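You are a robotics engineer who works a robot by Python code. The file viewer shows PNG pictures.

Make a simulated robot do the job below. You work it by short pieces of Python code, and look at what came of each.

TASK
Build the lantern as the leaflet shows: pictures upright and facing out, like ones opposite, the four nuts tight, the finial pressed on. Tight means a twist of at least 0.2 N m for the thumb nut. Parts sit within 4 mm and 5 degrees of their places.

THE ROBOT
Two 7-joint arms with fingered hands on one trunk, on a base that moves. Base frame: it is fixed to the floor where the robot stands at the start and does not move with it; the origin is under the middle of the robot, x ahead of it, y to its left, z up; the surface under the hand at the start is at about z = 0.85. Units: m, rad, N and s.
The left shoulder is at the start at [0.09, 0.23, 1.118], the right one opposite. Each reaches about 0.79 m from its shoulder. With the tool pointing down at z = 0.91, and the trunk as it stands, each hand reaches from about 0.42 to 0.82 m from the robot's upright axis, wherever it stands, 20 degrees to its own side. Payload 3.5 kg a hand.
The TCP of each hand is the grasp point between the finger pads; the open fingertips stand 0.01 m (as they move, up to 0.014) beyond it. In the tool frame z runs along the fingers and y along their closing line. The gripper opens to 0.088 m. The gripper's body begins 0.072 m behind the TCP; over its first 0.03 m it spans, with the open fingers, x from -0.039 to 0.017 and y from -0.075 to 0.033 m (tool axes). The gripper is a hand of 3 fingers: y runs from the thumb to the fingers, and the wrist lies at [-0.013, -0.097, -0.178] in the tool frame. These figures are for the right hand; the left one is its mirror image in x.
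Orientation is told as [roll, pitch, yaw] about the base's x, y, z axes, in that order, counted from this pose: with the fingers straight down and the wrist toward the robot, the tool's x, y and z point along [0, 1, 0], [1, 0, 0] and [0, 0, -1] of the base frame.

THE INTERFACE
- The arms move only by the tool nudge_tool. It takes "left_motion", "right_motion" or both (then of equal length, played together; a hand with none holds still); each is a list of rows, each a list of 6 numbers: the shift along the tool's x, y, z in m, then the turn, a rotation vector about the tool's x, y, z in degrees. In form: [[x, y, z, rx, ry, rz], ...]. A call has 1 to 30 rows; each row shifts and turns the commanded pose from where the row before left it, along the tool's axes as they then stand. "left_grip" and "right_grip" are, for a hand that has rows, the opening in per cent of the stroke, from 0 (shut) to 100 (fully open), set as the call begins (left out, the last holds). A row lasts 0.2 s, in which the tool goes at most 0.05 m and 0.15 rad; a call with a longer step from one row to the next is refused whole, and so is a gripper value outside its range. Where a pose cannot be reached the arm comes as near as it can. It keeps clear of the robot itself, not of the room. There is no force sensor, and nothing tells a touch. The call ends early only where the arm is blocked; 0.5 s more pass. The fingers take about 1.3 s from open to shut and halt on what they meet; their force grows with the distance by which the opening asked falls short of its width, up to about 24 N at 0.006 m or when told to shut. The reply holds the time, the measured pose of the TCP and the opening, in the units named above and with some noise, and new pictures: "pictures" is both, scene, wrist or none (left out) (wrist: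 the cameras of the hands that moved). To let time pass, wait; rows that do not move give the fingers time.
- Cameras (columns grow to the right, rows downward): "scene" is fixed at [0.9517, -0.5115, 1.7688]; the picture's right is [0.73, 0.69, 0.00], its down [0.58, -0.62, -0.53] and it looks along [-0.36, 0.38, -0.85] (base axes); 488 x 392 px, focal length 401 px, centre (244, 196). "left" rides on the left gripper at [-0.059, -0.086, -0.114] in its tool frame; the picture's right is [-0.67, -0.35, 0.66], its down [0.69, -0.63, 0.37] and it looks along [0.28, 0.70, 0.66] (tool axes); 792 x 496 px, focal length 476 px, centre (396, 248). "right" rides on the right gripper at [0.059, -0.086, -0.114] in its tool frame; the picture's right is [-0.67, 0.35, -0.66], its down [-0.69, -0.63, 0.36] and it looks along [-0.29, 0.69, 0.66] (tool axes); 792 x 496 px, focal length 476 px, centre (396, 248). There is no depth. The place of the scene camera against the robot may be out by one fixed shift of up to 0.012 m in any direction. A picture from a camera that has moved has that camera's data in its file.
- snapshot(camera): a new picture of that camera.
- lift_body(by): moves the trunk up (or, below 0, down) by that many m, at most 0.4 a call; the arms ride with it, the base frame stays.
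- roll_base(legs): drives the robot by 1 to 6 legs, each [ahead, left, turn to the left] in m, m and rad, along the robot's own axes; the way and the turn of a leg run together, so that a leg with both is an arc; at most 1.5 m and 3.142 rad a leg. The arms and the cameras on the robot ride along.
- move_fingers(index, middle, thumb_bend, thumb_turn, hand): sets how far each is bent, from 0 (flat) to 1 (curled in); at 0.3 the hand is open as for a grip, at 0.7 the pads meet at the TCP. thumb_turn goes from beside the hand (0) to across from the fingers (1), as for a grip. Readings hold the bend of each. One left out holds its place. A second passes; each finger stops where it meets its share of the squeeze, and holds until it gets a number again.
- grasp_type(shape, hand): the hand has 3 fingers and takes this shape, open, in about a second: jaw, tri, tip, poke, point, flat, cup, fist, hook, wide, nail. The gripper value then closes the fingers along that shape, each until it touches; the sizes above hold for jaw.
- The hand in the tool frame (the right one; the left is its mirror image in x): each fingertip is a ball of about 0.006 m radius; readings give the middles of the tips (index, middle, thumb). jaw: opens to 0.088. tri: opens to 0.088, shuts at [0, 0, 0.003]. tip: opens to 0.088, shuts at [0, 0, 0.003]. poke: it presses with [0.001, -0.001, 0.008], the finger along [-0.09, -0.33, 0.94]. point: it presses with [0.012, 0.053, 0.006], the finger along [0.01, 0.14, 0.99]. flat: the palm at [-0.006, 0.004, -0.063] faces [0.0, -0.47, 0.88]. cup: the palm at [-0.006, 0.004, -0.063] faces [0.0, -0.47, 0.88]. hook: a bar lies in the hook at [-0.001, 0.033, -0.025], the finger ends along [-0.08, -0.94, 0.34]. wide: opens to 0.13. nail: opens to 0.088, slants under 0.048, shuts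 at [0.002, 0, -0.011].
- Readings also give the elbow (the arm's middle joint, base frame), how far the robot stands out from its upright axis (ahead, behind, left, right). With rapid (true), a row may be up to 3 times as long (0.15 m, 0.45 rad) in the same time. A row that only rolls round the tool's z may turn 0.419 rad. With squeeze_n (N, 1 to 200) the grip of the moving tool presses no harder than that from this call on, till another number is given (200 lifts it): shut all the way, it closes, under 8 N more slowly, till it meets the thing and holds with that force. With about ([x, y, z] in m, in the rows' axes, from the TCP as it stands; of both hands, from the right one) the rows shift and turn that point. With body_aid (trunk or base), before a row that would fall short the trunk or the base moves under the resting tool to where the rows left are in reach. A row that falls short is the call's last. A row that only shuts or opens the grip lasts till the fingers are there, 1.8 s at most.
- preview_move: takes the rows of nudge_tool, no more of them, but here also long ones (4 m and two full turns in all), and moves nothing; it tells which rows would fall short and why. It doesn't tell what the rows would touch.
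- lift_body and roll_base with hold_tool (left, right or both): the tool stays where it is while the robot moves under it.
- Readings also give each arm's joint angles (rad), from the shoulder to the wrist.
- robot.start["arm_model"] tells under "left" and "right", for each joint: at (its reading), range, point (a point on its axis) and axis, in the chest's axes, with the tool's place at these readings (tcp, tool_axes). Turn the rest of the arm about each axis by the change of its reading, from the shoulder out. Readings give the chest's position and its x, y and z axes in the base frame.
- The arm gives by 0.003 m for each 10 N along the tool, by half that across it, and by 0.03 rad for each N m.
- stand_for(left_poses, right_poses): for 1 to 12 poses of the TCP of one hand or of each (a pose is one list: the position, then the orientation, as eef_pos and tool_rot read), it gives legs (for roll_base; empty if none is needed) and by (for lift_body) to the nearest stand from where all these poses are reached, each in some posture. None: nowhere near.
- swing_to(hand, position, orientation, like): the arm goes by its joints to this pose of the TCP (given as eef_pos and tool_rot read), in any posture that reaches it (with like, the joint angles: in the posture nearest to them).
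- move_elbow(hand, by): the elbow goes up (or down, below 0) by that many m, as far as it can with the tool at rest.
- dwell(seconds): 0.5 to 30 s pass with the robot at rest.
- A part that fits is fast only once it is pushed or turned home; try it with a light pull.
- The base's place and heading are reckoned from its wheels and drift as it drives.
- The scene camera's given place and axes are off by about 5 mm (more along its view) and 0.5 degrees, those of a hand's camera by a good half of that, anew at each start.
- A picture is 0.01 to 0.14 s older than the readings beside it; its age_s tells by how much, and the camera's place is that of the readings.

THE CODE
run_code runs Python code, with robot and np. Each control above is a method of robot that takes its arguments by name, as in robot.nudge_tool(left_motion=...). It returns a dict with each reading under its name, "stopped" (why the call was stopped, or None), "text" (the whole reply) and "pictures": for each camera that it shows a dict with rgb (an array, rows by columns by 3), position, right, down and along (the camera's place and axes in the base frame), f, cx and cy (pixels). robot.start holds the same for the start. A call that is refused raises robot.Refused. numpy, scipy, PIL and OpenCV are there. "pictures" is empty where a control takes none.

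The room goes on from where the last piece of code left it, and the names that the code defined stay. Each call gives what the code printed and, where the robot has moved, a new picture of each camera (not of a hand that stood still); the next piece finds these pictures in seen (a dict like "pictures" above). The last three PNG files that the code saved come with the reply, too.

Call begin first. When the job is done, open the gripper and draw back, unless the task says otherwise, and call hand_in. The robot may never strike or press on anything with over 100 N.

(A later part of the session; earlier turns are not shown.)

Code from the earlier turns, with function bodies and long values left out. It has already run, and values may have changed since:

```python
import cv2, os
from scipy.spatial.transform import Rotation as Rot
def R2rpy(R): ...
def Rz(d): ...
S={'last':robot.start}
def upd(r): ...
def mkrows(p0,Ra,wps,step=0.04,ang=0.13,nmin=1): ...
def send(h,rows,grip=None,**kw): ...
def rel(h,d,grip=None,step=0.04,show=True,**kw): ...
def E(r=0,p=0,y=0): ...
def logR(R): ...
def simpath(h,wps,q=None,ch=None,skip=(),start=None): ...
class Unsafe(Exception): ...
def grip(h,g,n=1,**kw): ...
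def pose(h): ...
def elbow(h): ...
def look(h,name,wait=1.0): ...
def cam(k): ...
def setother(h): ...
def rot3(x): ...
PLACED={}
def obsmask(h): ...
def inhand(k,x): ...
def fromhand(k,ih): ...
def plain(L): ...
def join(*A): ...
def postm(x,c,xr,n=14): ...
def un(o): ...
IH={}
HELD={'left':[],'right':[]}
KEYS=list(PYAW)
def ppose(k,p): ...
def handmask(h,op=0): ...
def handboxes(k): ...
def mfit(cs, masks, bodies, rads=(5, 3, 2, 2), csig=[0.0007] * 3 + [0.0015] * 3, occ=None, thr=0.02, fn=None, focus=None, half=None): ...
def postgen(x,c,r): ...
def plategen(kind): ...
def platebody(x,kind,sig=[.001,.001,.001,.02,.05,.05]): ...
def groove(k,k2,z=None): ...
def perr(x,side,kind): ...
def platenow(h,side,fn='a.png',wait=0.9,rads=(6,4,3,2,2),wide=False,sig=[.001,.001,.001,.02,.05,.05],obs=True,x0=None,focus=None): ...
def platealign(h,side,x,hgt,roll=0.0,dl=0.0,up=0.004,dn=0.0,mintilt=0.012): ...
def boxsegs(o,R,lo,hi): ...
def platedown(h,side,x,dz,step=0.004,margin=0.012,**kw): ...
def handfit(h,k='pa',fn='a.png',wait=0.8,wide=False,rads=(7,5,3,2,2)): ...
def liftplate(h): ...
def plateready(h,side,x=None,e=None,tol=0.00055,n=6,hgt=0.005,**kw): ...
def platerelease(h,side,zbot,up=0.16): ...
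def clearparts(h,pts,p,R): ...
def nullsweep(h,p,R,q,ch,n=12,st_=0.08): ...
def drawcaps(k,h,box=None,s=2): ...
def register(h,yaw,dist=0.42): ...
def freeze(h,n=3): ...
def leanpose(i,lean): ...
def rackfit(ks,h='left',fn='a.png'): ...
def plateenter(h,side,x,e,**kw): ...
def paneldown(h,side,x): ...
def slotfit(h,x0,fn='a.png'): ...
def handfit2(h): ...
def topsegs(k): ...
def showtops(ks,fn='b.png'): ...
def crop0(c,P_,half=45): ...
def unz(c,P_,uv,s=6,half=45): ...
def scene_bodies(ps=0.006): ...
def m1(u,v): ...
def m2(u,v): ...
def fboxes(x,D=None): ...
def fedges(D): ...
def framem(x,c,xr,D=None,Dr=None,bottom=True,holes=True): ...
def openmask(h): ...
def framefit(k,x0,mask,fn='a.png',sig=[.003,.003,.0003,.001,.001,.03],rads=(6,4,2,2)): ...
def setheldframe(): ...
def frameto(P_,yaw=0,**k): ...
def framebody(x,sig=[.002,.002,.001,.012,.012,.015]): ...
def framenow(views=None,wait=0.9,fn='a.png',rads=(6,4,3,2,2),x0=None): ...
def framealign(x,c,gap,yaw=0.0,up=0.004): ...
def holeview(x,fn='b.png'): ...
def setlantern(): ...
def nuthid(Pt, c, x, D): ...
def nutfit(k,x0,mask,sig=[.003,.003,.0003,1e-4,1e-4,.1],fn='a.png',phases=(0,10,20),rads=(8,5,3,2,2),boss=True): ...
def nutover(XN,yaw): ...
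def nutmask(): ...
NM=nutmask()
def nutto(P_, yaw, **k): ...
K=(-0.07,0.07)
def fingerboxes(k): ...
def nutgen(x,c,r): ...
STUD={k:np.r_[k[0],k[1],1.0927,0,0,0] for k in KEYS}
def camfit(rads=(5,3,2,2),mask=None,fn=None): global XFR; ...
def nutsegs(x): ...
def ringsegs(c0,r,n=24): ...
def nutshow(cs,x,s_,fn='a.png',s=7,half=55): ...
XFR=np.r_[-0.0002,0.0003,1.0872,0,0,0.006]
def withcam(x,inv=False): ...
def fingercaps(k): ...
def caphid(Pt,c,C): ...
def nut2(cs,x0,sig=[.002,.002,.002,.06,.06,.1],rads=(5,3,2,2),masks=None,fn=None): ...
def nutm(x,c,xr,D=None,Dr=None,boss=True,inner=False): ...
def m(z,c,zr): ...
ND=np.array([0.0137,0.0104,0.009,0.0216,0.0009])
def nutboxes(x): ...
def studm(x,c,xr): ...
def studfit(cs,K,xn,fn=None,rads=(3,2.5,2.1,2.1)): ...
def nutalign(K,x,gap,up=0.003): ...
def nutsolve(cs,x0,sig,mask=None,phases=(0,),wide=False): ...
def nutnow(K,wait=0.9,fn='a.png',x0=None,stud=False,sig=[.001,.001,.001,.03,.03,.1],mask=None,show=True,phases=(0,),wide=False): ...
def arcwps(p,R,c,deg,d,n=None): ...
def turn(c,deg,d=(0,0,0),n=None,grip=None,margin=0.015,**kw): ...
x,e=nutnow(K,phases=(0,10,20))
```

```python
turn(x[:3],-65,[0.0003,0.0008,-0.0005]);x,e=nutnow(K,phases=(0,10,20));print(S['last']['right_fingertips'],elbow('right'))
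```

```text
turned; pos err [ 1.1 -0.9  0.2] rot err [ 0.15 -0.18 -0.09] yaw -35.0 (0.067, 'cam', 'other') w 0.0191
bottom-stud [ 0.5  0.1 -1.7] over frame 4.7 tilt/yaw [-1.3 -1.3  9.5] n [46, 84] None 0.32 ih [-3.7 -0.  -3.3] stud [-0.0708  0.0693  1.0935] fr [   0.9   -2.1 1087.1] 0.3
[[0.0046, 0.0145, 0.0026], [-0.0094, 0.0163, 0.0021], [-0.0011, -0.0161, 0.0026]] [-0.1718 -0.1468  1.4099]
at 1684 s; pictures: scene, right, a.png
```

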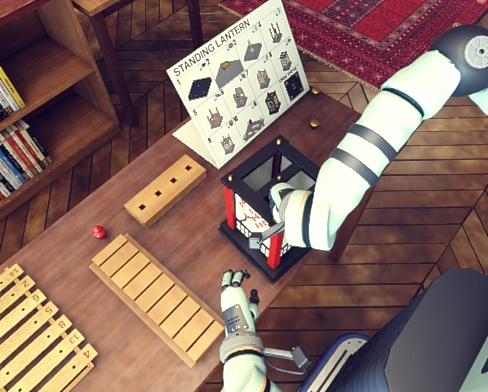

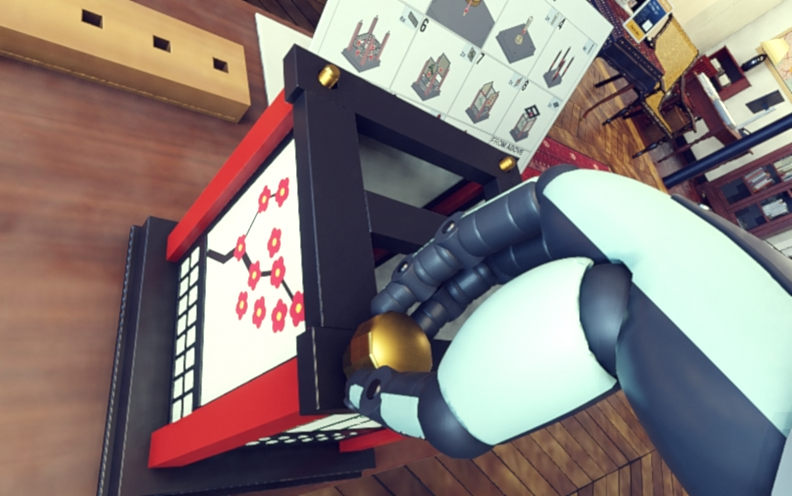

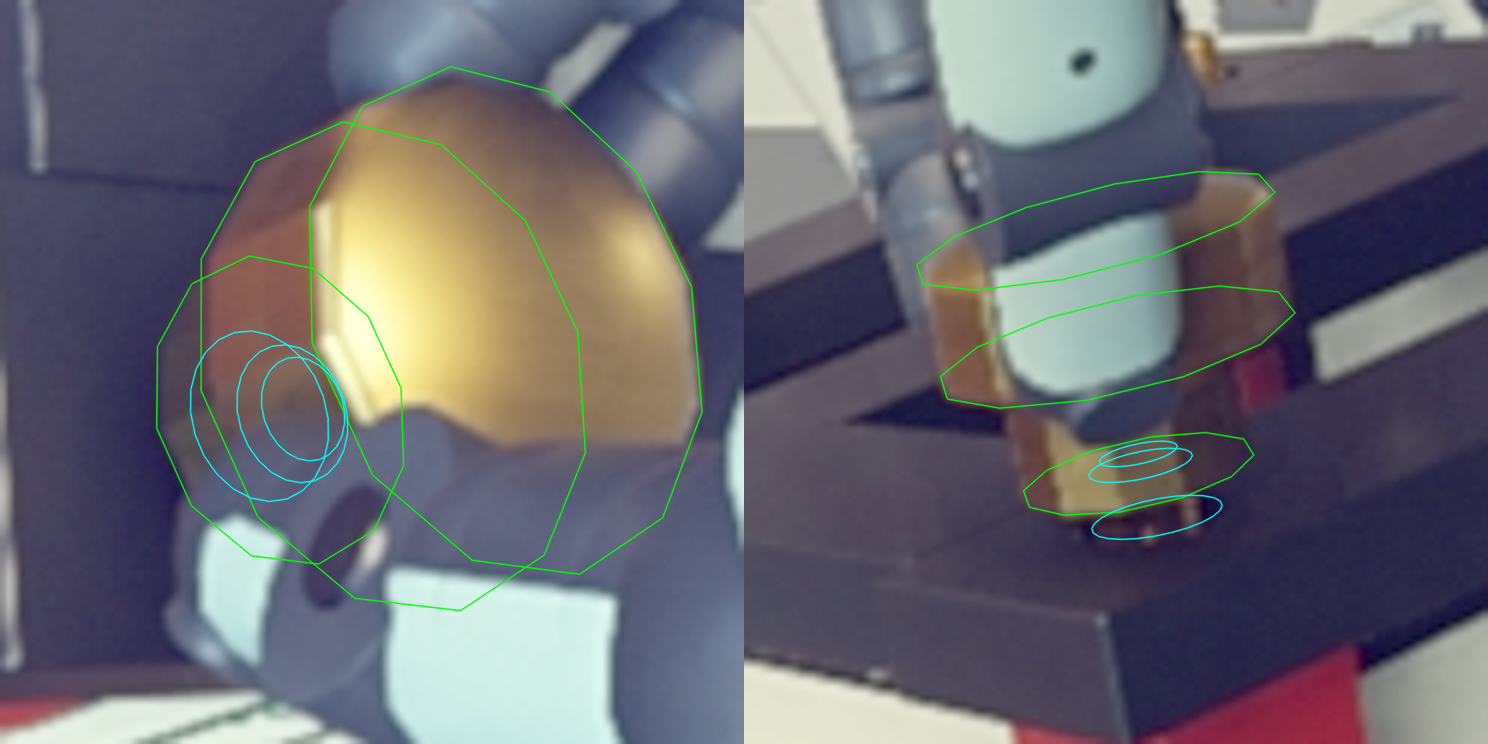

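```python
grip('right',30,n=2);grip('right',45,n=2)
def openmask2():
    m=np.ones((496,792),np.uint8)*255
    pl=np.array([(318,425),(335,398),(375,393),(415,388),(432,362),(440,328),(408,326),(378,295),(385,262),(450,205),(540,160),(640,165),(792,260),(792,496),(400,496),(318,450)])
    cv2.fillPoly(m,[pl],0);return m
OM=openmask2()
x,e=nutnow(K,mask=OM,phases=(0,10,20),sig=[.002,.002,.001,.03,.03,.1])
```

```text
right t 1684.7 p [-0.0697  0.0739  1.1083] rpy [  2.1  -2.  -34.9] w 0.0264 q [ 1.97  0.26 -1.76  1.57  2.04 -1.87  3.01] stop None
right t 1685.7 p [-0.0695  0.074   1.1083] rpy [  2.1  -2.  -34.9] w 0.04 q [ 1.97  0.26 -1.76  1.57  2.04 -1.87  3.01] stop None
bottom-stud [ 1.1  0.2 -1.9] over frame 4.7 tilt/yaw [-0.1 -0.5  9.6] n [61, 63] None 0.33 ih [-3.   1.1 -5.6] stud [-0.0708  0.0693  1.0935] fr [   1.5   -2.1 1086.9] 0.2
at 1687 s; pictures: scene, right, a.png
```

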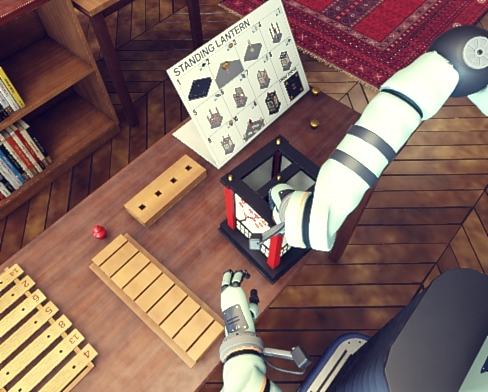

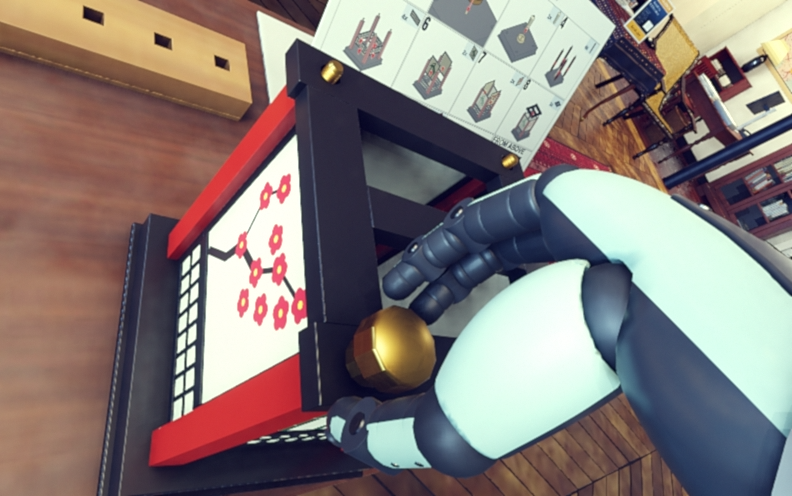

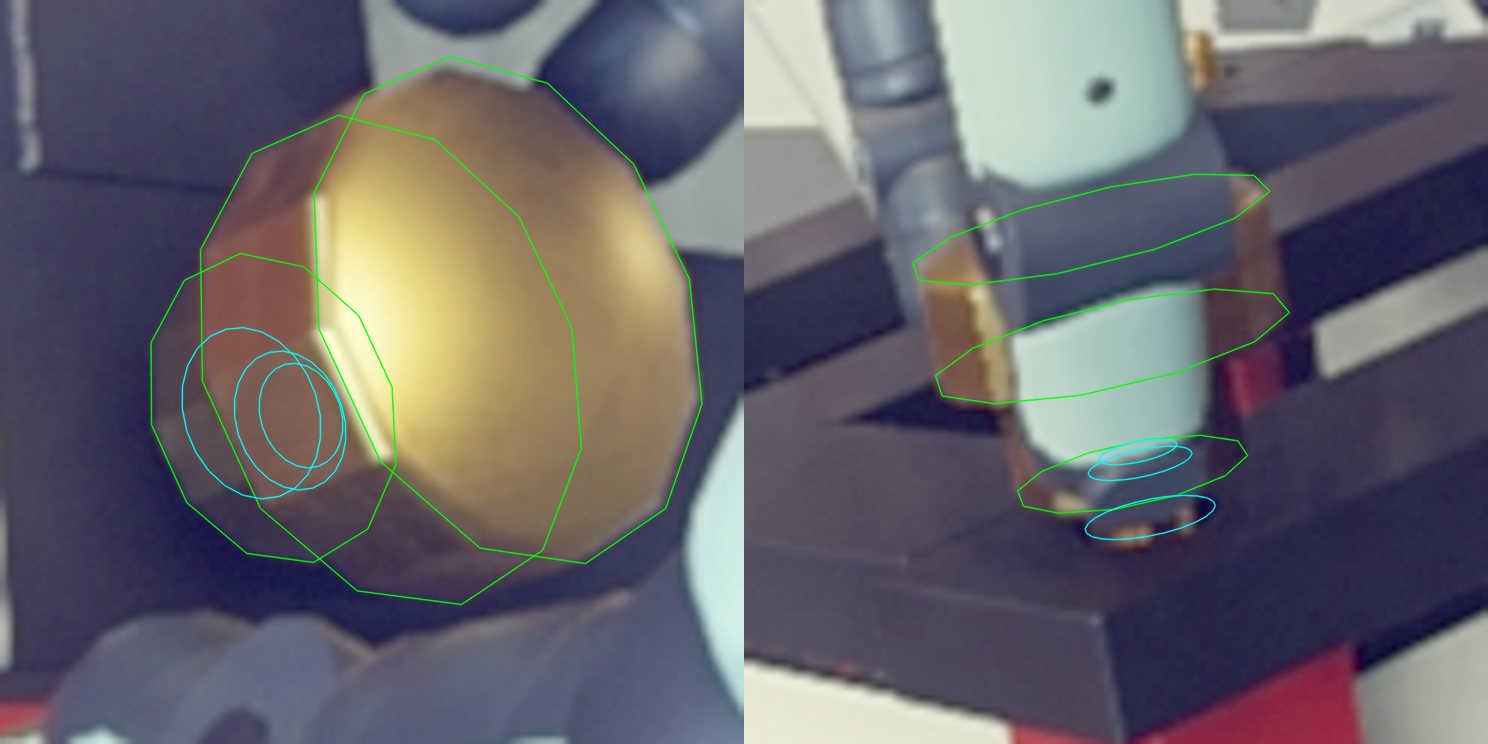

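```python
NT=np.array([-0.003,0.001,-0.0025])
def nutmeasure(K,x,mask,fn=None,phases=(0,10,20),show=True):
    # nut known to sit on the stud: start from its last world pose
    x0=x.copy();x0[3:5]=0
    return nutnow(K,fn=fn,x0=x0,mask=mask,phases=phases,sig=[.0015,.0015,.0006,.012,.012,.1],show=show)
def rewind(K,x,yaw,fn=None,op=45):
    if S['last']['right_grip_width']<0.035: grip('right',op,n=2)
    p,R=pose('right');y0=np.degrees(R2rpy(R))[2];n=max(2,int(np.ceil(abs(yaw-y0)/8)));w=[]
    c0=p+R@NT
    # aim with the hand's own frame: where the nut is, as the right camera saw it
    tgt=withcam(x,True)[:3];t0=logR(R@E(0,0,y0).T)
    for i in range(1,n+1):
        f=min(1,i/min(n,4));Ri=Rot.from_rotvec(t0*(1-f)).as_matrix()@E(0,0,y0+(yaw-y0)*i/n);w.append((c0+(tgt-c0)*f-Ri@NT,Ri))
    HELD['right']=[];setother('right');cl=simpath('right',w,skip=(('palm','lantern'),))
    if cl[0][0]<0.015 or cl[1]>0.002: raise Unsafe(str(cl))
    rows=mkrows(p,R,w,0.04,0.149);r=robot.preview_move(right_motion=rows[:30])
    if 'every row is in reach' not in r['text']: raise Unsafe(r['text'].split('\n')[0])
    r=send('right',rows)
    if r['stopped']: raise Unsafe(r['stopped'])
    for i in range(3):
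        x,e=nutmeasure(K,x,OM,fn=fn,phases=(0,10,20) if i==0 else (0,));d=IH['right'][0]-NT
        if np.linalg.norm(d[:2])<0.0009 and abs(d[2])<0.0012: break
        rel('right',pose('right')[1]@d,step=0.002,show=False)
    return x
x=rewind(K,x,100,fn='b.png')
grip('right',21,n=2);print(S['last']['right_fingertips'])
turn(withcam(x,True)[:3],-120,[0,0,-0.0005]);x,e=nutmeasure(K,x,NM,fn='a.png');print(elbow('right'))
```

```text
bottom-stud [ 1.4  0.2 -1.7] over frame 4.9 tilt/yaw [-1.4 -1.3 10.9] n [55, 72] None 0.47 ih [-3.1  1.3 -0.4] stud [-0.0708  0.0693  1.0935] fr [   1.2   -1.8 1087. ] 0.4
bottom-stud [ 0.7  0.7 -1.8] over frame 4.7 tilt/yaw [-1.1  0.  11.7] n [62, 59] None 0.42 ih [-3.7  2.  -3.1] stud [-0.0708  0.0693  1.0935] fr [   0.8   -1.3 1087. ] 0.3
bottom-stud [ 1.2  0.4 -2. ] over frame 4.3 tilt/yaw [-0.2 -0.5 10.9] n [62, 66] None 0.29 ih [-2.5  0.8 -2.8] stud [-0.0708  0.0693  1.0935] fr [   0.6   -0.4 1087.2] 0.1
right t 1696.0 p [-0.072   0.0688  1.1093] rpy [  0.2  -0.2 100. ] w 0.0205 q [ 1.42  0.64 -1.23  1.57  2.13 -1.16 -0.19] stop None
[[0.0063, 0.016, 0.0024], [-0.0096, 0.0172, 0.0026], [-0.0003, -0.0149, 0.0023]]
  turned; pos err [0.4 0.3 0.9] rot err [-0.08 -0.22 -0.22] yaw -20.2 (0.077, 'cam', 'other') w 0.0218
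bottom-stud [ 2.   0.  -2.3] over frame 4.0 tilt/yaw [ 0.2  0.1 42. ] n [49, 83] None 0.25 ih [-3.7  0.3 -3.6] stud [-0.0708  0.0693  1.0935] fr [   0.5   -1.3 1087.2] -0.1
[-0.1582 -0.1712  1.3984]
at 1702 s; pictures: scene, right, b.png, a.png
```

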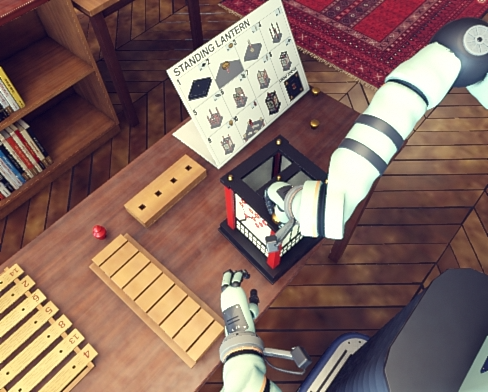

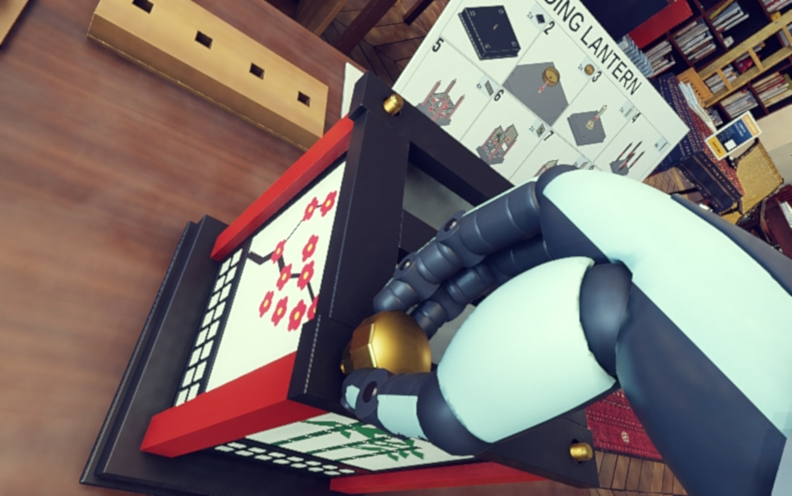

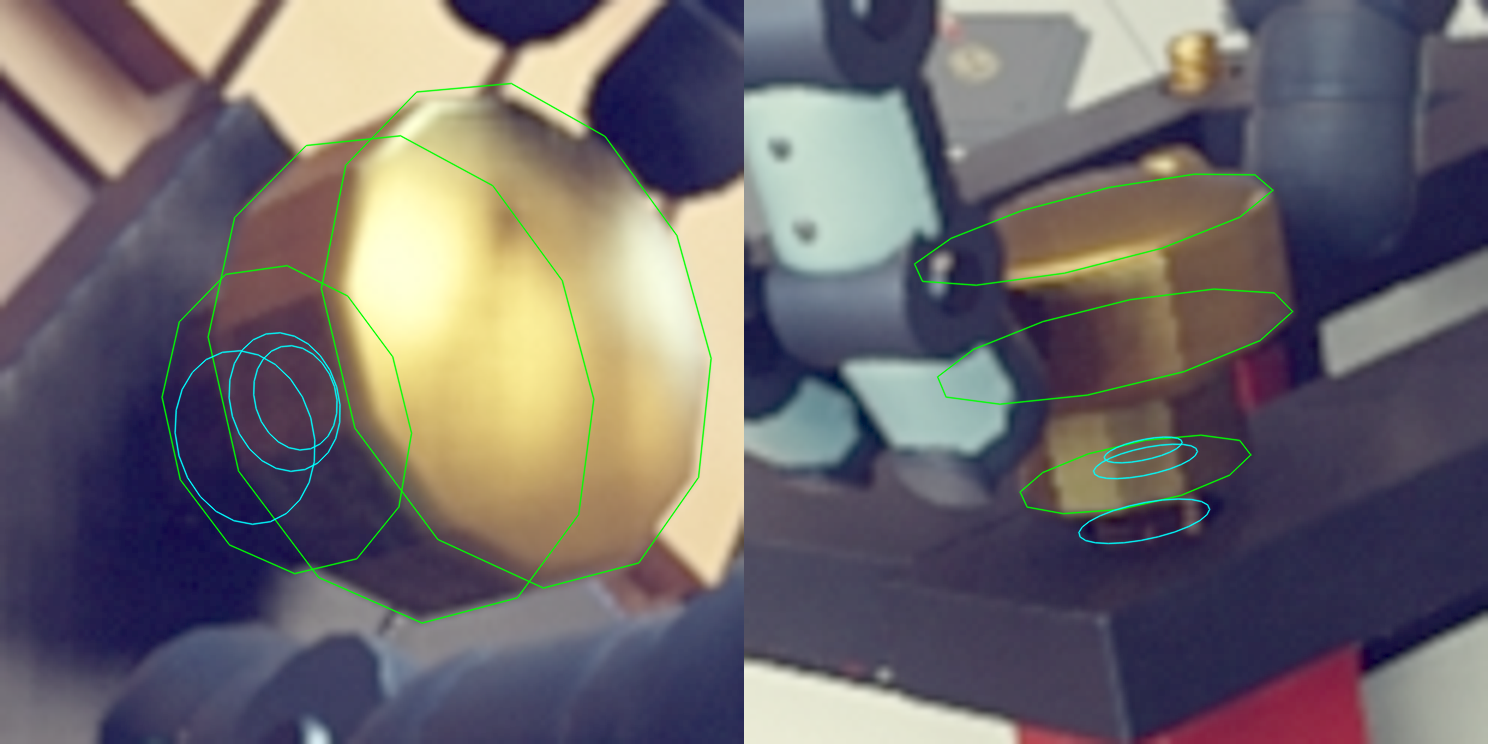

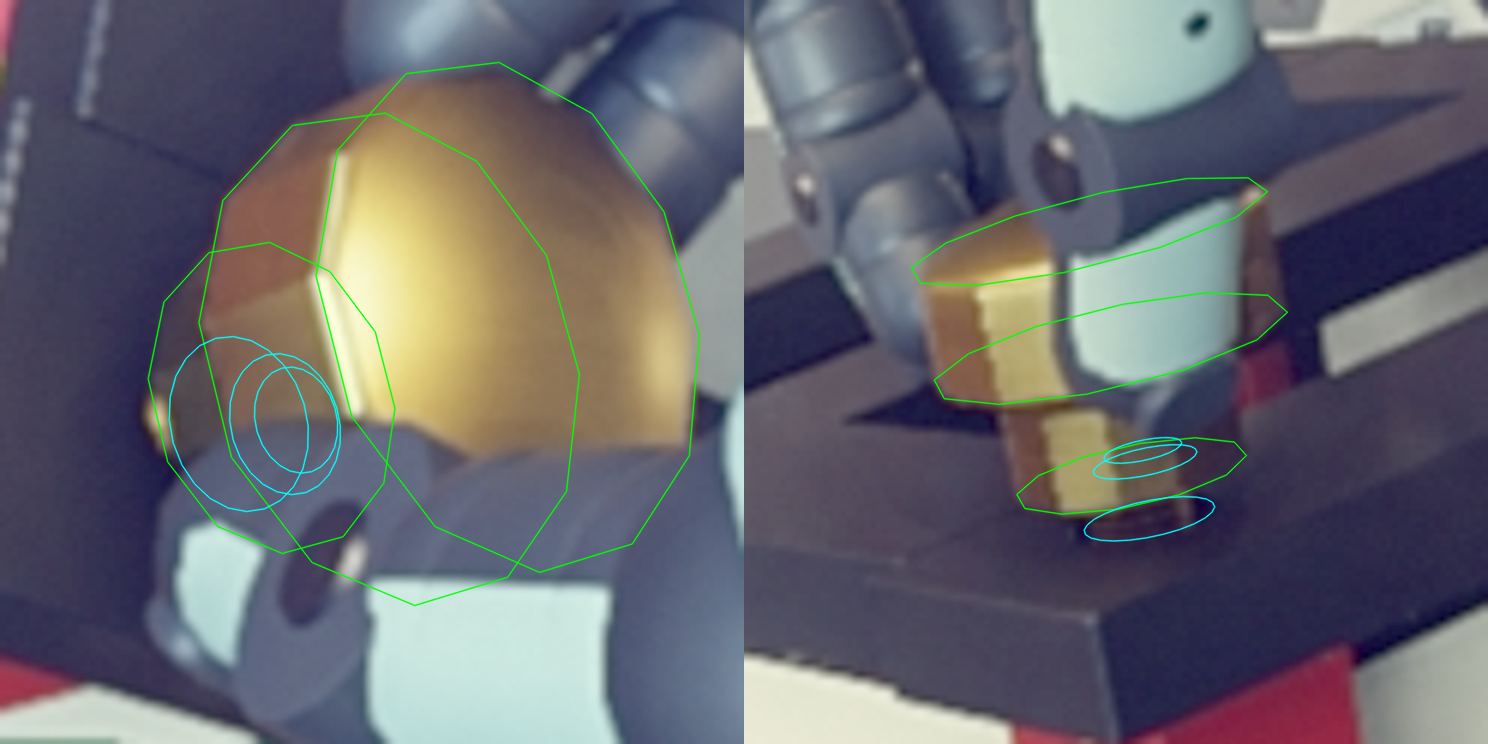

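```python
LOG=[]
def stroke(K,x,y0=110,deg=130,g=21,fn=None,dz=-0.0005):
    x=rewind(K,x,y0);ph0=np.degrees(x[5]);z0=x[2]
    grip('right',g,n=2)
    turn(withcam(x,True)[:3],-deg,[0,0,dz]);x,e=nutmeasure(K,x,NM,fn=fn)
    slip=(np.degrees(x[5])-(ph0-deg)+15)%30-15;gap=x[2]-ND[3]-XFR[2]
    print('== stroke: slip mod 30 %.1f  dz %.2f  gap %.2f'%(slip,(x[2]-z0)*1000,gap*1000));LOG.append((K,slip,x[2],gap));return x,slip,gap
for i in range(4): x,slip,gap=stroke(K,x,fn='a.png')
```

```text
right t 1703.8 p [-0.0678  0.0733  1.1102] rpy [  0.2  -0.5 -20.1] w 0.0389 q [ 1.91  0.35 -1.7   1.66  1.87 -1.8   2.77] stop None
bottom-stud [ 1.5 -0.5 -2.5] over frame 4.0 tilt/yaw [-0.4  0.1 41.7] n [42, 54] None 0.29 ih [-1.7  0.5 -1.8] stud [-0.0708  0.0693  1.0935] fr [   0.    -1.3 1087. ] 0.1
bottom-stud [ 1.4  0.3 -2.4] over frame 3.9 tilt/yaw [-0.3 -0.2 43.6] n [68, 45] None 0.3 ih [-4.3  3.3 -3.4] stud [-0.0708  0.0693  1.0935] fr [  -0.3   -0.2 1087.2] -0.1
bottom-stud [ 1.4  0.3 -2.4] over frame 3.8 tilt/yaw [-0.2 -0.1 43.4] n [66, 49] None 0.21 ih [-3.1  1.6 -2.3] stud [-0.0708  0.0693  1.0935] fr [  -0.4    0.3 1087.3] -0.0
right t 1713.0 p [-0.0707  0.0674  1.1097] rpy [  0.1  -0.1 110.2] w 0.0196 q [ 1.41  0.59 -1.19  1.47  2.27 -1.29 -0.39] stop None
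  turned; pos err [0.9 1.  0.6] rot err [-0.15 -0.07 -0.13] yaw -19.9 (0.078, 'cam', 'other') w 0.0198
bottom-stud [ 0.2  1.3 -3. ] over frame 3.2 tilt/yaw [-0.2 -0.3 36. ] n [44, 72] None 0.25 ih [-4.4 -1.3 -2.7] stud [-0.0708  0.0693  1.0935] fr [  -0.9    0.4 1087.3] 0.1
== stroke: slip mod 30 2.6  dz -0.65  gap 3.20
right t 1721.3 p [-0.068   0.0739  1.1099] rpy [  0.1  -0.2 -19.9] w 0.0384 q [ 1.94  0.34 -1.72  1.65  1.87 -1.76  2.74] stop None
bottom-stud [ 0.5  0.9 -2.8] over frame 3.2 tilt/yaw [ 0.1 -0.7 54.6] n [31, 47] None 0.3 ih [-2.4 -0.1 -1.7] stud [-0.0708  0.0693  1.0935] fr [  -2.     0.9 1087.4] -0.2
bottom-stud [ 0.6 -0.1 -1.8] over frame 4.1 tilt/yaw [-4.8  1.9 36.5] n [59, 30] None 0.35 ih [-4.7  1.8 -2.8] stud [-0.0708  0.0693  1.0935] fr [  -2.1    1.1 1087.7] -0.2
bottom-stud [ 1.3  1.3 -2.8] over frame 2.9 tilt/yaw [-4.2  1.3 36.3] n [67, 23] None 0.33 ih [-3.8  2.  -2. ] stud [-0.0708  0.0693  1.0935] fr [  -2.9    1.1 1087.8] -0.5
right t 1731.2 p [-0.0706  0.07    1.1098] rpy [  0.2   0.  109.9] w 0.0196 q [ 1.42  0.59 -1.22  1.47  2.28 -1.27 -0.4 ] stop None
  turned; pos err [-0.   0.8  0.3] rot err [ 0.22 -0.08  0.1 ] yaw -20.0 (0.077, 'cam', 'other') w 0.0207
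bottom-stud [ 1.1  2.2 -3.8] over frame 1.5 tilt/yaw [-0.5  0.7 62.9] n [42, 70] None 0.56 ih [-2.1 -1.5 -3.2] stud [-0.0708  0.0693  1.0935] fr [  -3.5    1.6 1088.3] -0.3
== stroke: slip mod 30 6.6  dz -0.91  gap 1.46
right t 1739.4 p [-0.0675  0.075   1.1101] rpy [  0.5   0.  -19.9] w 0.037 q [ 1.94  0.34 -1.74  1.66  1.87 -1.74  2.74] stop None
bottom-stud [ 1.   0.7 -3.4] over frame 1.7 tilt/yaw [-0.5 -0.2 61. ] n [41, 46] None 0.39 ih [-4.6 -0.  -1.3] stud [-0.0708  0.0693  1.0935] fr [  -4.6    2.5 1088.4] -0.8
bottom-stud [ 0.9  0.1 -3.5] over frame 1.4 tilt/yaw [-0.  -0.5 58.2] n [29, 58] None 0.28 ih [-2.3  0.1 -2.2] stud [-0.0708  0.0693  1.0935] fr [  -5.     2.9 1088.6] -0.1
bottom-stud [ 0.8  0.  -3.5] over frame 1.4 tilt/yaw [-0.1 -0.4 58. ] n [26, 57] None 0.3 ih [-2.6 -0.  -2.7] stud [-0.0708  0.0693  1.0935] fr [  -5.     2.9 1088.7] -0.1
right t 1748.9 p [-0.0718  0.0662  1.108 ] rpy [ -0.1   0.2 109.7] w 0.0202 q [ 1.43  0.61 -1.24  1.49  2.28 -1.25 -0.4 ] stop None
  turned; pos err [0.5 1.4 0.3] rot err [-0.06 -0.16  0.16] yaw -20.1 (0.074, 'cam', 'other') w 0.0192
bottom-stud [-0.5  0.3 -3.1] over frame 1.6 tilt/yaw [ 0.7 -0.4 78.9] n [45, 54] None 0.44 ih [-4.  -1.7 -4.6] stud [-0.0708  0.0693  1.0935] fr [  -4.2    1.7 1088.8] -0.1
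== stroke: slip mod 30 0.9  dz 0.35  gap 1.55
right t 1757.2 p [-0.0691  0.0728  1.1082] rpy [ -0.1   0.  -20.1] w 0.0385 q [ 1.97  0.34 -1.76  1.66  1.89 -1.7   2.74] stop None
bottom-stud [-0.9  0.6 -3.2] over frame 1.9 tilt/yaw [-0.7  0.1 98.2] n [26, 52] None 0.29 ih [-4.   1.7  0.9] stud [-0.0708  0.0693  1.0935] fr [  -4.3    1.7 1088.4] -0.1
bottom-stud [-0.1  1.  -3.3] over frame 1.6 tilt/yaw [ -0.6  -0.4 103.7] n [30, 43] None 0.33 ih [-3.4  1.7 -3.8] stud [-0.0708  0.0693  1.0935] fr [  -4.4    3.1 1088.6] 0.1
bottom-stud [ 0.2  1.2 -3.4] over frame 1.4 tilt/yaw [ -0.1  -0.5 110.9] n [30, 52] None 0.39 ih [-3.4  0.9 -1.8] stud [-0.0708  0.0693  1.0935] fr [  -4.9    3.8 1088.8] 0.6
right t 1766.5 p [-0.0734  0.0691  1.1089] rpy [ -0.2  -0.2 110.1] w 0.019 q [ 1.44  0.61 -1.27  1.49  2.3  -1.22 -0.44] stop None
  turned; pos err [-0.  -0.8  0.7] rot err [0.02 0.05 0.04] yaw -19.9 (0.075, 'cam', 'other') w 0.0194
bottom-stud [-1.2 -2.  -4. ] over frame 0.3 tilt/yaw [  2.7  -2.  109.4] n [43, 69] None 0.62 ih [-5.7 -1.7 -3.1] stud [-0.0708  0.0693  1.0935] fr [  -5.3    4.9 1089.2] 0.9
== stroke: slip mod 30 8.5  dz -0.70  gap 0.29
at 1773 s; pictures: scene, a.png
```

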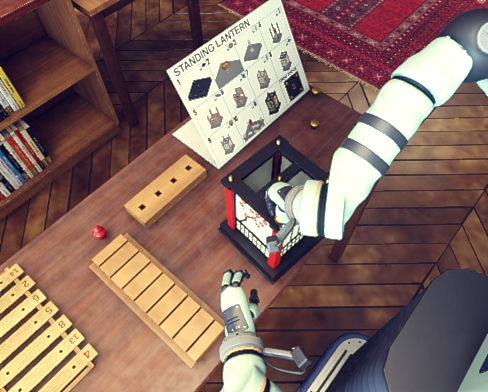

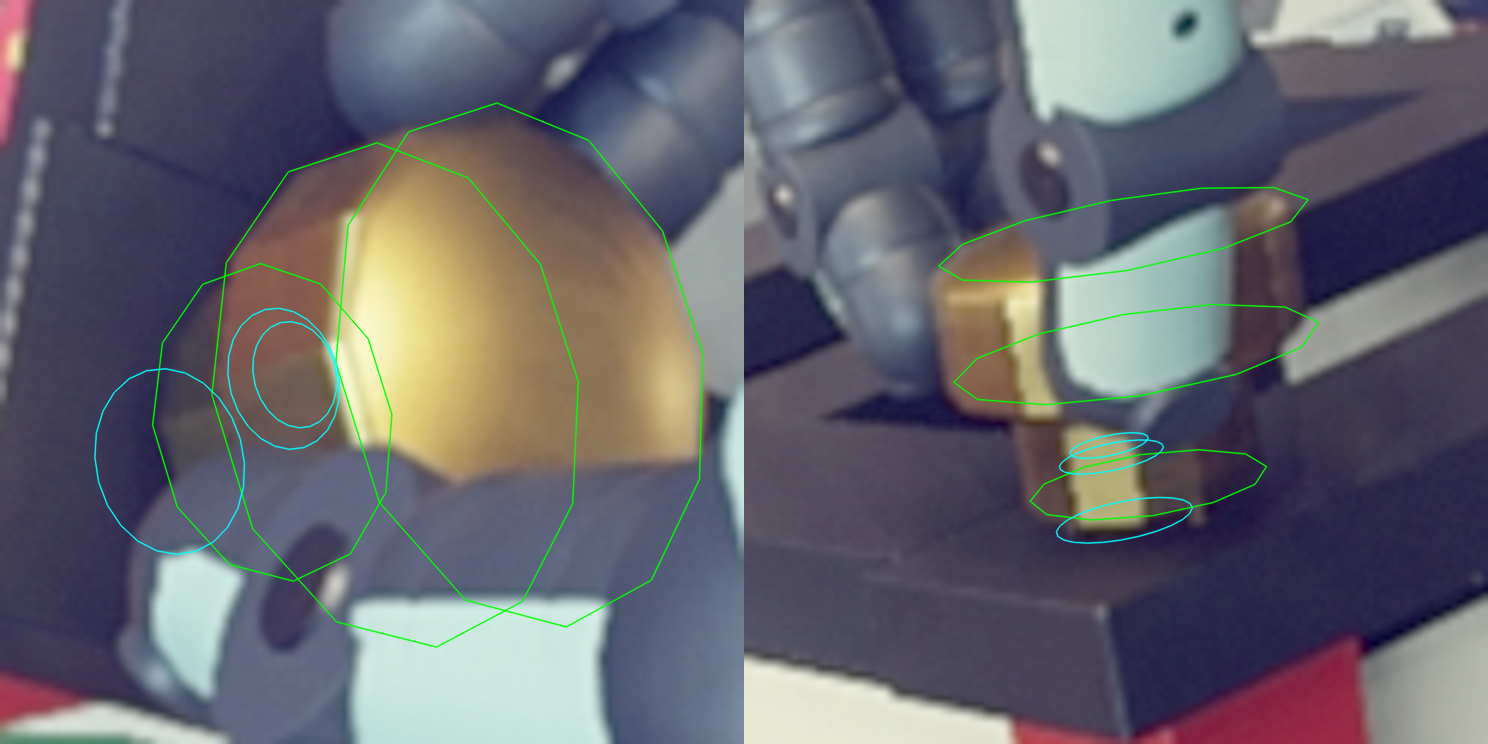

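```python
XFR0=np.r_[0,0,1.0871,0,0,0]
def camfit(rads=(5,3,2,2),mask=None,fn=None):
    global XFR
    for k in KEYS: PLACED[k]=ppose(k,np.zeros(3))
    B=scene_bodies(0.004)+[framebody(XFR0.copy(),[.001,.001,.00005,.0005,.0005,.008])];B[-1]['gen']=lambda x,c,r:framem(x,c,x,holes=False)
    for b in B[1:5]: b['gen']=lambda x,c,r:join(un(postm(x,c,x,n=22)))
    m=handmask('right') if mask is None else mask
    cs=mfit([cam('pa'),cam('pb')],[m,obsmask('left')],B,rads=rads,occ=[[],handboxes('pa')],fn=fn);XFR=B[-1]['x'];S['B']=B
    return cs
grip('right',45,n=2);look('right','pa');look('left','pb',0);cs=camfit(fn='b.png');print(XFR,S['cacc'],[(b['name'],b['n'],b['res']) for b in S['B'] if sum(b['n'])])
x=np.r_[-0.0705,0.0695,1.1107,0,0,0.];x,e=nutmeasure(K,x,OM,fn='a.png')
```

```text
right t 1774.6 p [-0.0683  0.0727  1.1089] rpy [ -0.2  -0.2 -19.9] w 0.0382 q [ 2.02  0.33 -1.8   1.66  1.9  -1.65  2.72] stop None
[-0.0003 -0.      1.0871  0.0001 -0.0002  0.003 ] [ 0.      0.0001 -0.0007 -0.0013  0.0001 -0.0002 -0.     -0.0006  0.      0.0003  0.002   0.    ] [('base', [32, 26], 0.14), ((0.07, 0.07), [37, 32], 0.14), ((-0.07, -0.07), [32, 0], 0.27), ((-0.07, 0.07), [39, 25], 0.42), ('fr', [65, 83], 0.26)]
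bottom-stud [ 0.9  0.3 -4.1] over frame 2.3 tilt/yaw [-0.2 -0.3 15.7] n [68, 70] None 0.26 ih [-2.5  0.1 -2.7] stud [-0.0708  0.0693  1.0935] fr [  -0.2   -0.  1087.1] 0.2
at 1777 s; pictures: scene, right, b.png, a.png
```

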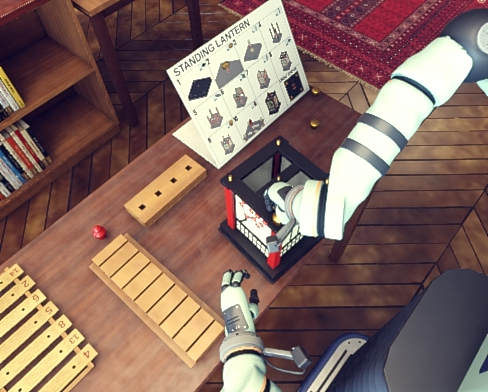

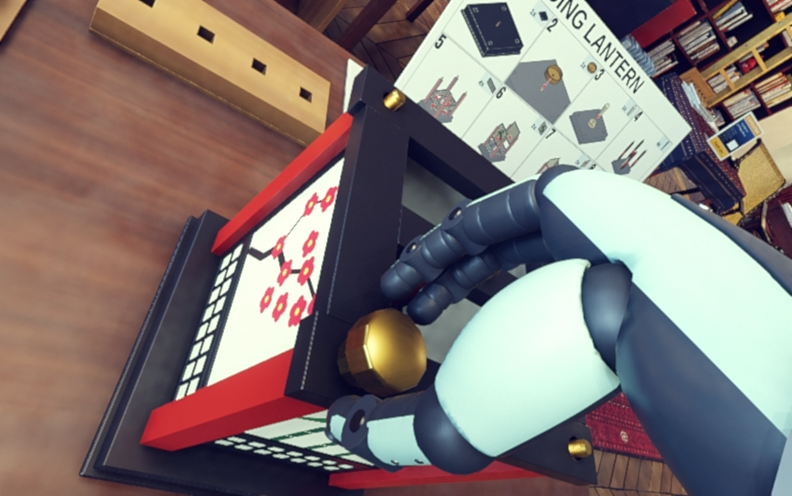

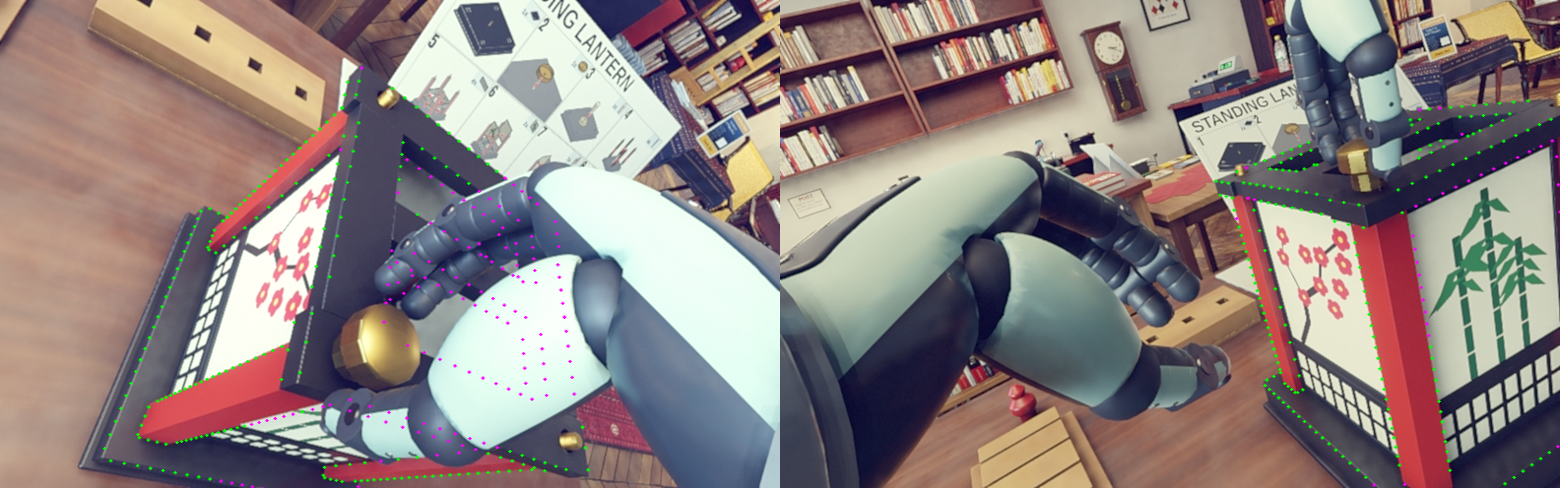

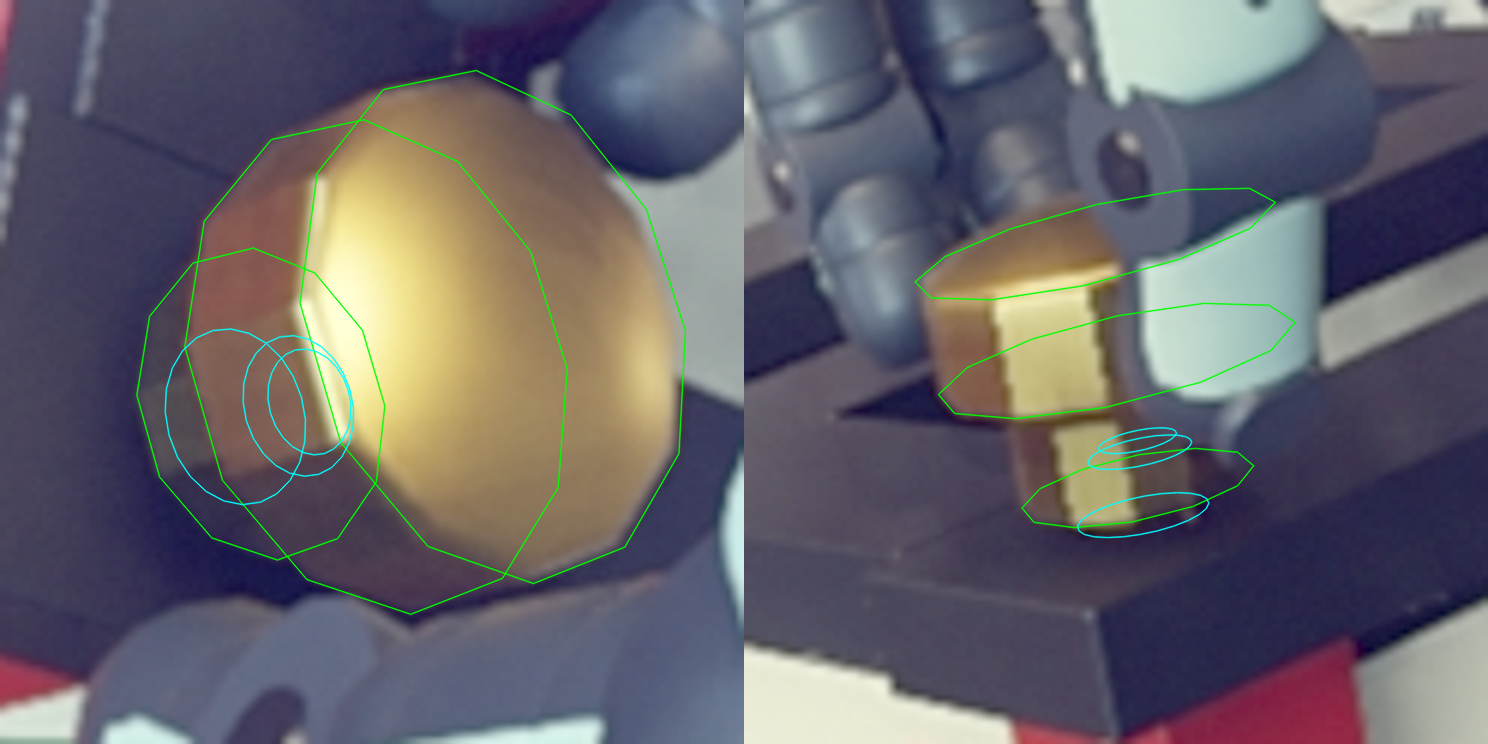

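```python
def rewind(K,x,yaw,fn=None,op=45,tol=0.0011):
    if S['last']['right_grip_width']<0.035: grip('right',op,n=2)
    p,R=pose('right');y0=np.degrees(R2rpy(R))[2];n=max(2,int(np.ceil(abs(yaw-y0)/8)));w=[]
    c0=p+R@NT;tgt=x[:3];t0=logR(R@E(0,0,y0).T)
    for i in range(1,n+1):
        f=min(1,i/min(n,4));Ri=Rot.from_rotvec(t0*(1-f)).as_matrix()@E(0,0,y0+(yaw-y0)*i/n);w.append((c0+(tgt-c0)*f-Ri@NT,Ri))
    HELD['right']=[];setother('right');cl=simpath('right',w,skip=(('palm','lantern'),))
    if cl[0][0]<0.015 or cl[1]>0.002: raise Unsafe(str(cl))
    rows=mkrows(p,R,w,0.04,0.149);r=robot.preview_move(right_motion=rows[:30])
    if 'every row is in reach' not in r['text']: raise Unsafe(r['text'].split('\n')[0])
    r=send('right',rows)
    if r['stopped']: raise Unsafe(r['stopped'])
    for i in range(3):
        x1,e=nutmeasure(K,x,OM,fn=fn,phases=(0,),show=False);d=IH['right'][0]-NT
        if np.linalg.norm(d[:2])<tol and abs(d[2])<0.0013: break
        if i<2: rel('right',pose('right')[1]@d*0.8,step=0.002,show=False)
    print('  centred',(d*1000).round(1),'tries',i+1)
    return withcam(x1,True)
def stroke(K,x,y0=110,deg=130,g=21,fn=None,dz=-0.0005):
    ph0=np.degrees(x[5]);z0=x[2];c=rewind(K,x,y0)
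    upd(robot.nudge_tool(right_motion=[[0]*6]*2,right_grip=g))
    turn(c[:3],-deg,[0,0,dz]);upd(robot.nudge_tool(right_motion=[[0]*6]*2,right_grip=45))
    x0=x.copy();x0[5]=np.radians((ph0-deg)%30);x0[2]-=0.0003;x,e=nutmeasure(K,x0,OM,fn=fn)
    slip=(np.degrees(x[5])-(ph0-deg)+15)%30-15;gap=x[2]-ND[3]-XFR[2]
    print('== stroke: slip mod 30 %.1f  dz %.2f  gap %.2f'%(slip,(x[2]-z0)*1000,gap*1000),'cam',(S['cacc']*1000).round(1));LOG.append((K,slip,x[2],gap));return x,slip,gap
for i in range(5):
    x,slip,gap=stroke(K,x,fn='a.png')
    if gap<0.0004: break
```

```text
centred [ 0.6  0.5 -0.2] tries 3
  turned; pos err [-1.7  0.4  0.2] rot err [-0.16  0.06 -0.24] yaw -20.1 (0.075, 'cam', 'other') w 0.019
bottom-stud [ 0.9  0.2 -4.5] over frame 1.9 tilt/yaw [-0.3 -0.4 16.3] n [65, 63] None 0.26 ih [-3.   1.5 -4.5] stud [-0.0708  0.0693  1.0935] fr [  -0.1   -0.7 1087.1] -0.1
== stroke: slip mod 30 10.6  dz -0.42  gap 1.90 cam [ 0.3  0.3 -0.6 -1.  -0.5 -0.3 -0.1 -0.5 -0.  -0.3  2.   0.2]
  centred [-0.4 -0.8  0.1] tries 1
  turned; pos err [0.3 2.3 1.9] rot err [-0.24  0.02  0.33] yaw -19.7 (0.075, 'cam', 'other') w 0.0192
bottom-stud [ 0.9  0.6 -4.9] over frame 1.5 tilt/yaw [-0.1 -0.5 12.4] n [64, 65] None 0.23 ih [-3.8 -0.2 -2.4] stud [-0.0708  0.0693  1.0935] fr [  -0.4    0.2 1087.1] -0.1
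== stroke: slip mod 30 6.1  dz -0.42  gap 1.48 cam [ 0.1 -0.4 -0.9 -1.1  0.5  0.5 -0.1 -0.5 -0.1 -0.2  1.8  0.1]
  centred [ 0.2  0.  -1. ] tries 3
  turned; pos err [-0.9  0.2 -0.7] rot err [-0.37 -0.17 -0.19] yaw -19.9 (0.074, 'cam', 'other') w 0.0212
bottom-stud [ 1.   0.3 -5.3] over frame 1.1 tilt/yaw [-0.3 -0.5  6.6] n [62, 55] None 0.19 ih [-4.3 -0.7 -3.8] stud [-0.0708  0.0693  1.0935] fr [  -0.2   -0.1 1087.1] -0.2
== stroke: slip mod 30 4.2  dz -0.39  gap 1.09 cam [ 0.  -0.1 -0.5 -1.7  0.4  0.3 -0.1 -0.6  0.1  0.3  1.9  0.1]
  centred [-0.4  0.5  0.9] tries 3
  turned; pos err [-1.4 -0.2  0.8] rot err [-0.03  0.07 -0.02] yaw -19.9 (0.073, 'cam', 'other') w 0.0202
bottom-stud [ 1.1  0.2 -5.7] over frame 0.6 tilt/yaw [-0.2 -0.3 14. ] n [64, 71] None 0.25 ih [-4.6  1.5 -2.6] stud [-0.0708  0.0693  1.0935] fr [  -0.2   -0.2 1087.1] -0.2
== stroke: slip mod 30 -12.6  dz -0.44  gap 0.65 cam [ 0.3  0.6 -1.  -0.9 -0.1  1.2 -0.1 -0.6  0.2  0.4  2.  -0.1]
  centred [0.1 0.5 1. ] tries 1
  turned; pos err [-0.1  1.4  0. ] rot err [0.15 0.07 0.21] yaw -19.8 (0.074, 'cam', 'other') w 0.0205
bottom-stud [ 0.8  0.4 -6.2] over frame 0.2 tilt/yaw [-0.1 -0.2  7.2] n [62, 59] None 0.19 ih [-4.4 -0.1 -2.8] stud [-0.0708  0.0693  1.0935] fr [  -0.3    0.2 1087.1] -0.2
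== stroke: slip mod 30 3.2  dz -0.41  gap 0.23 cam [ 0.2 -0.4 -0.9 -1.6  0.3 -0.2 -0.1 -0.6  0.   0.2  1.7  0.2]
at 1857 s; pictures: scene, a.png
```

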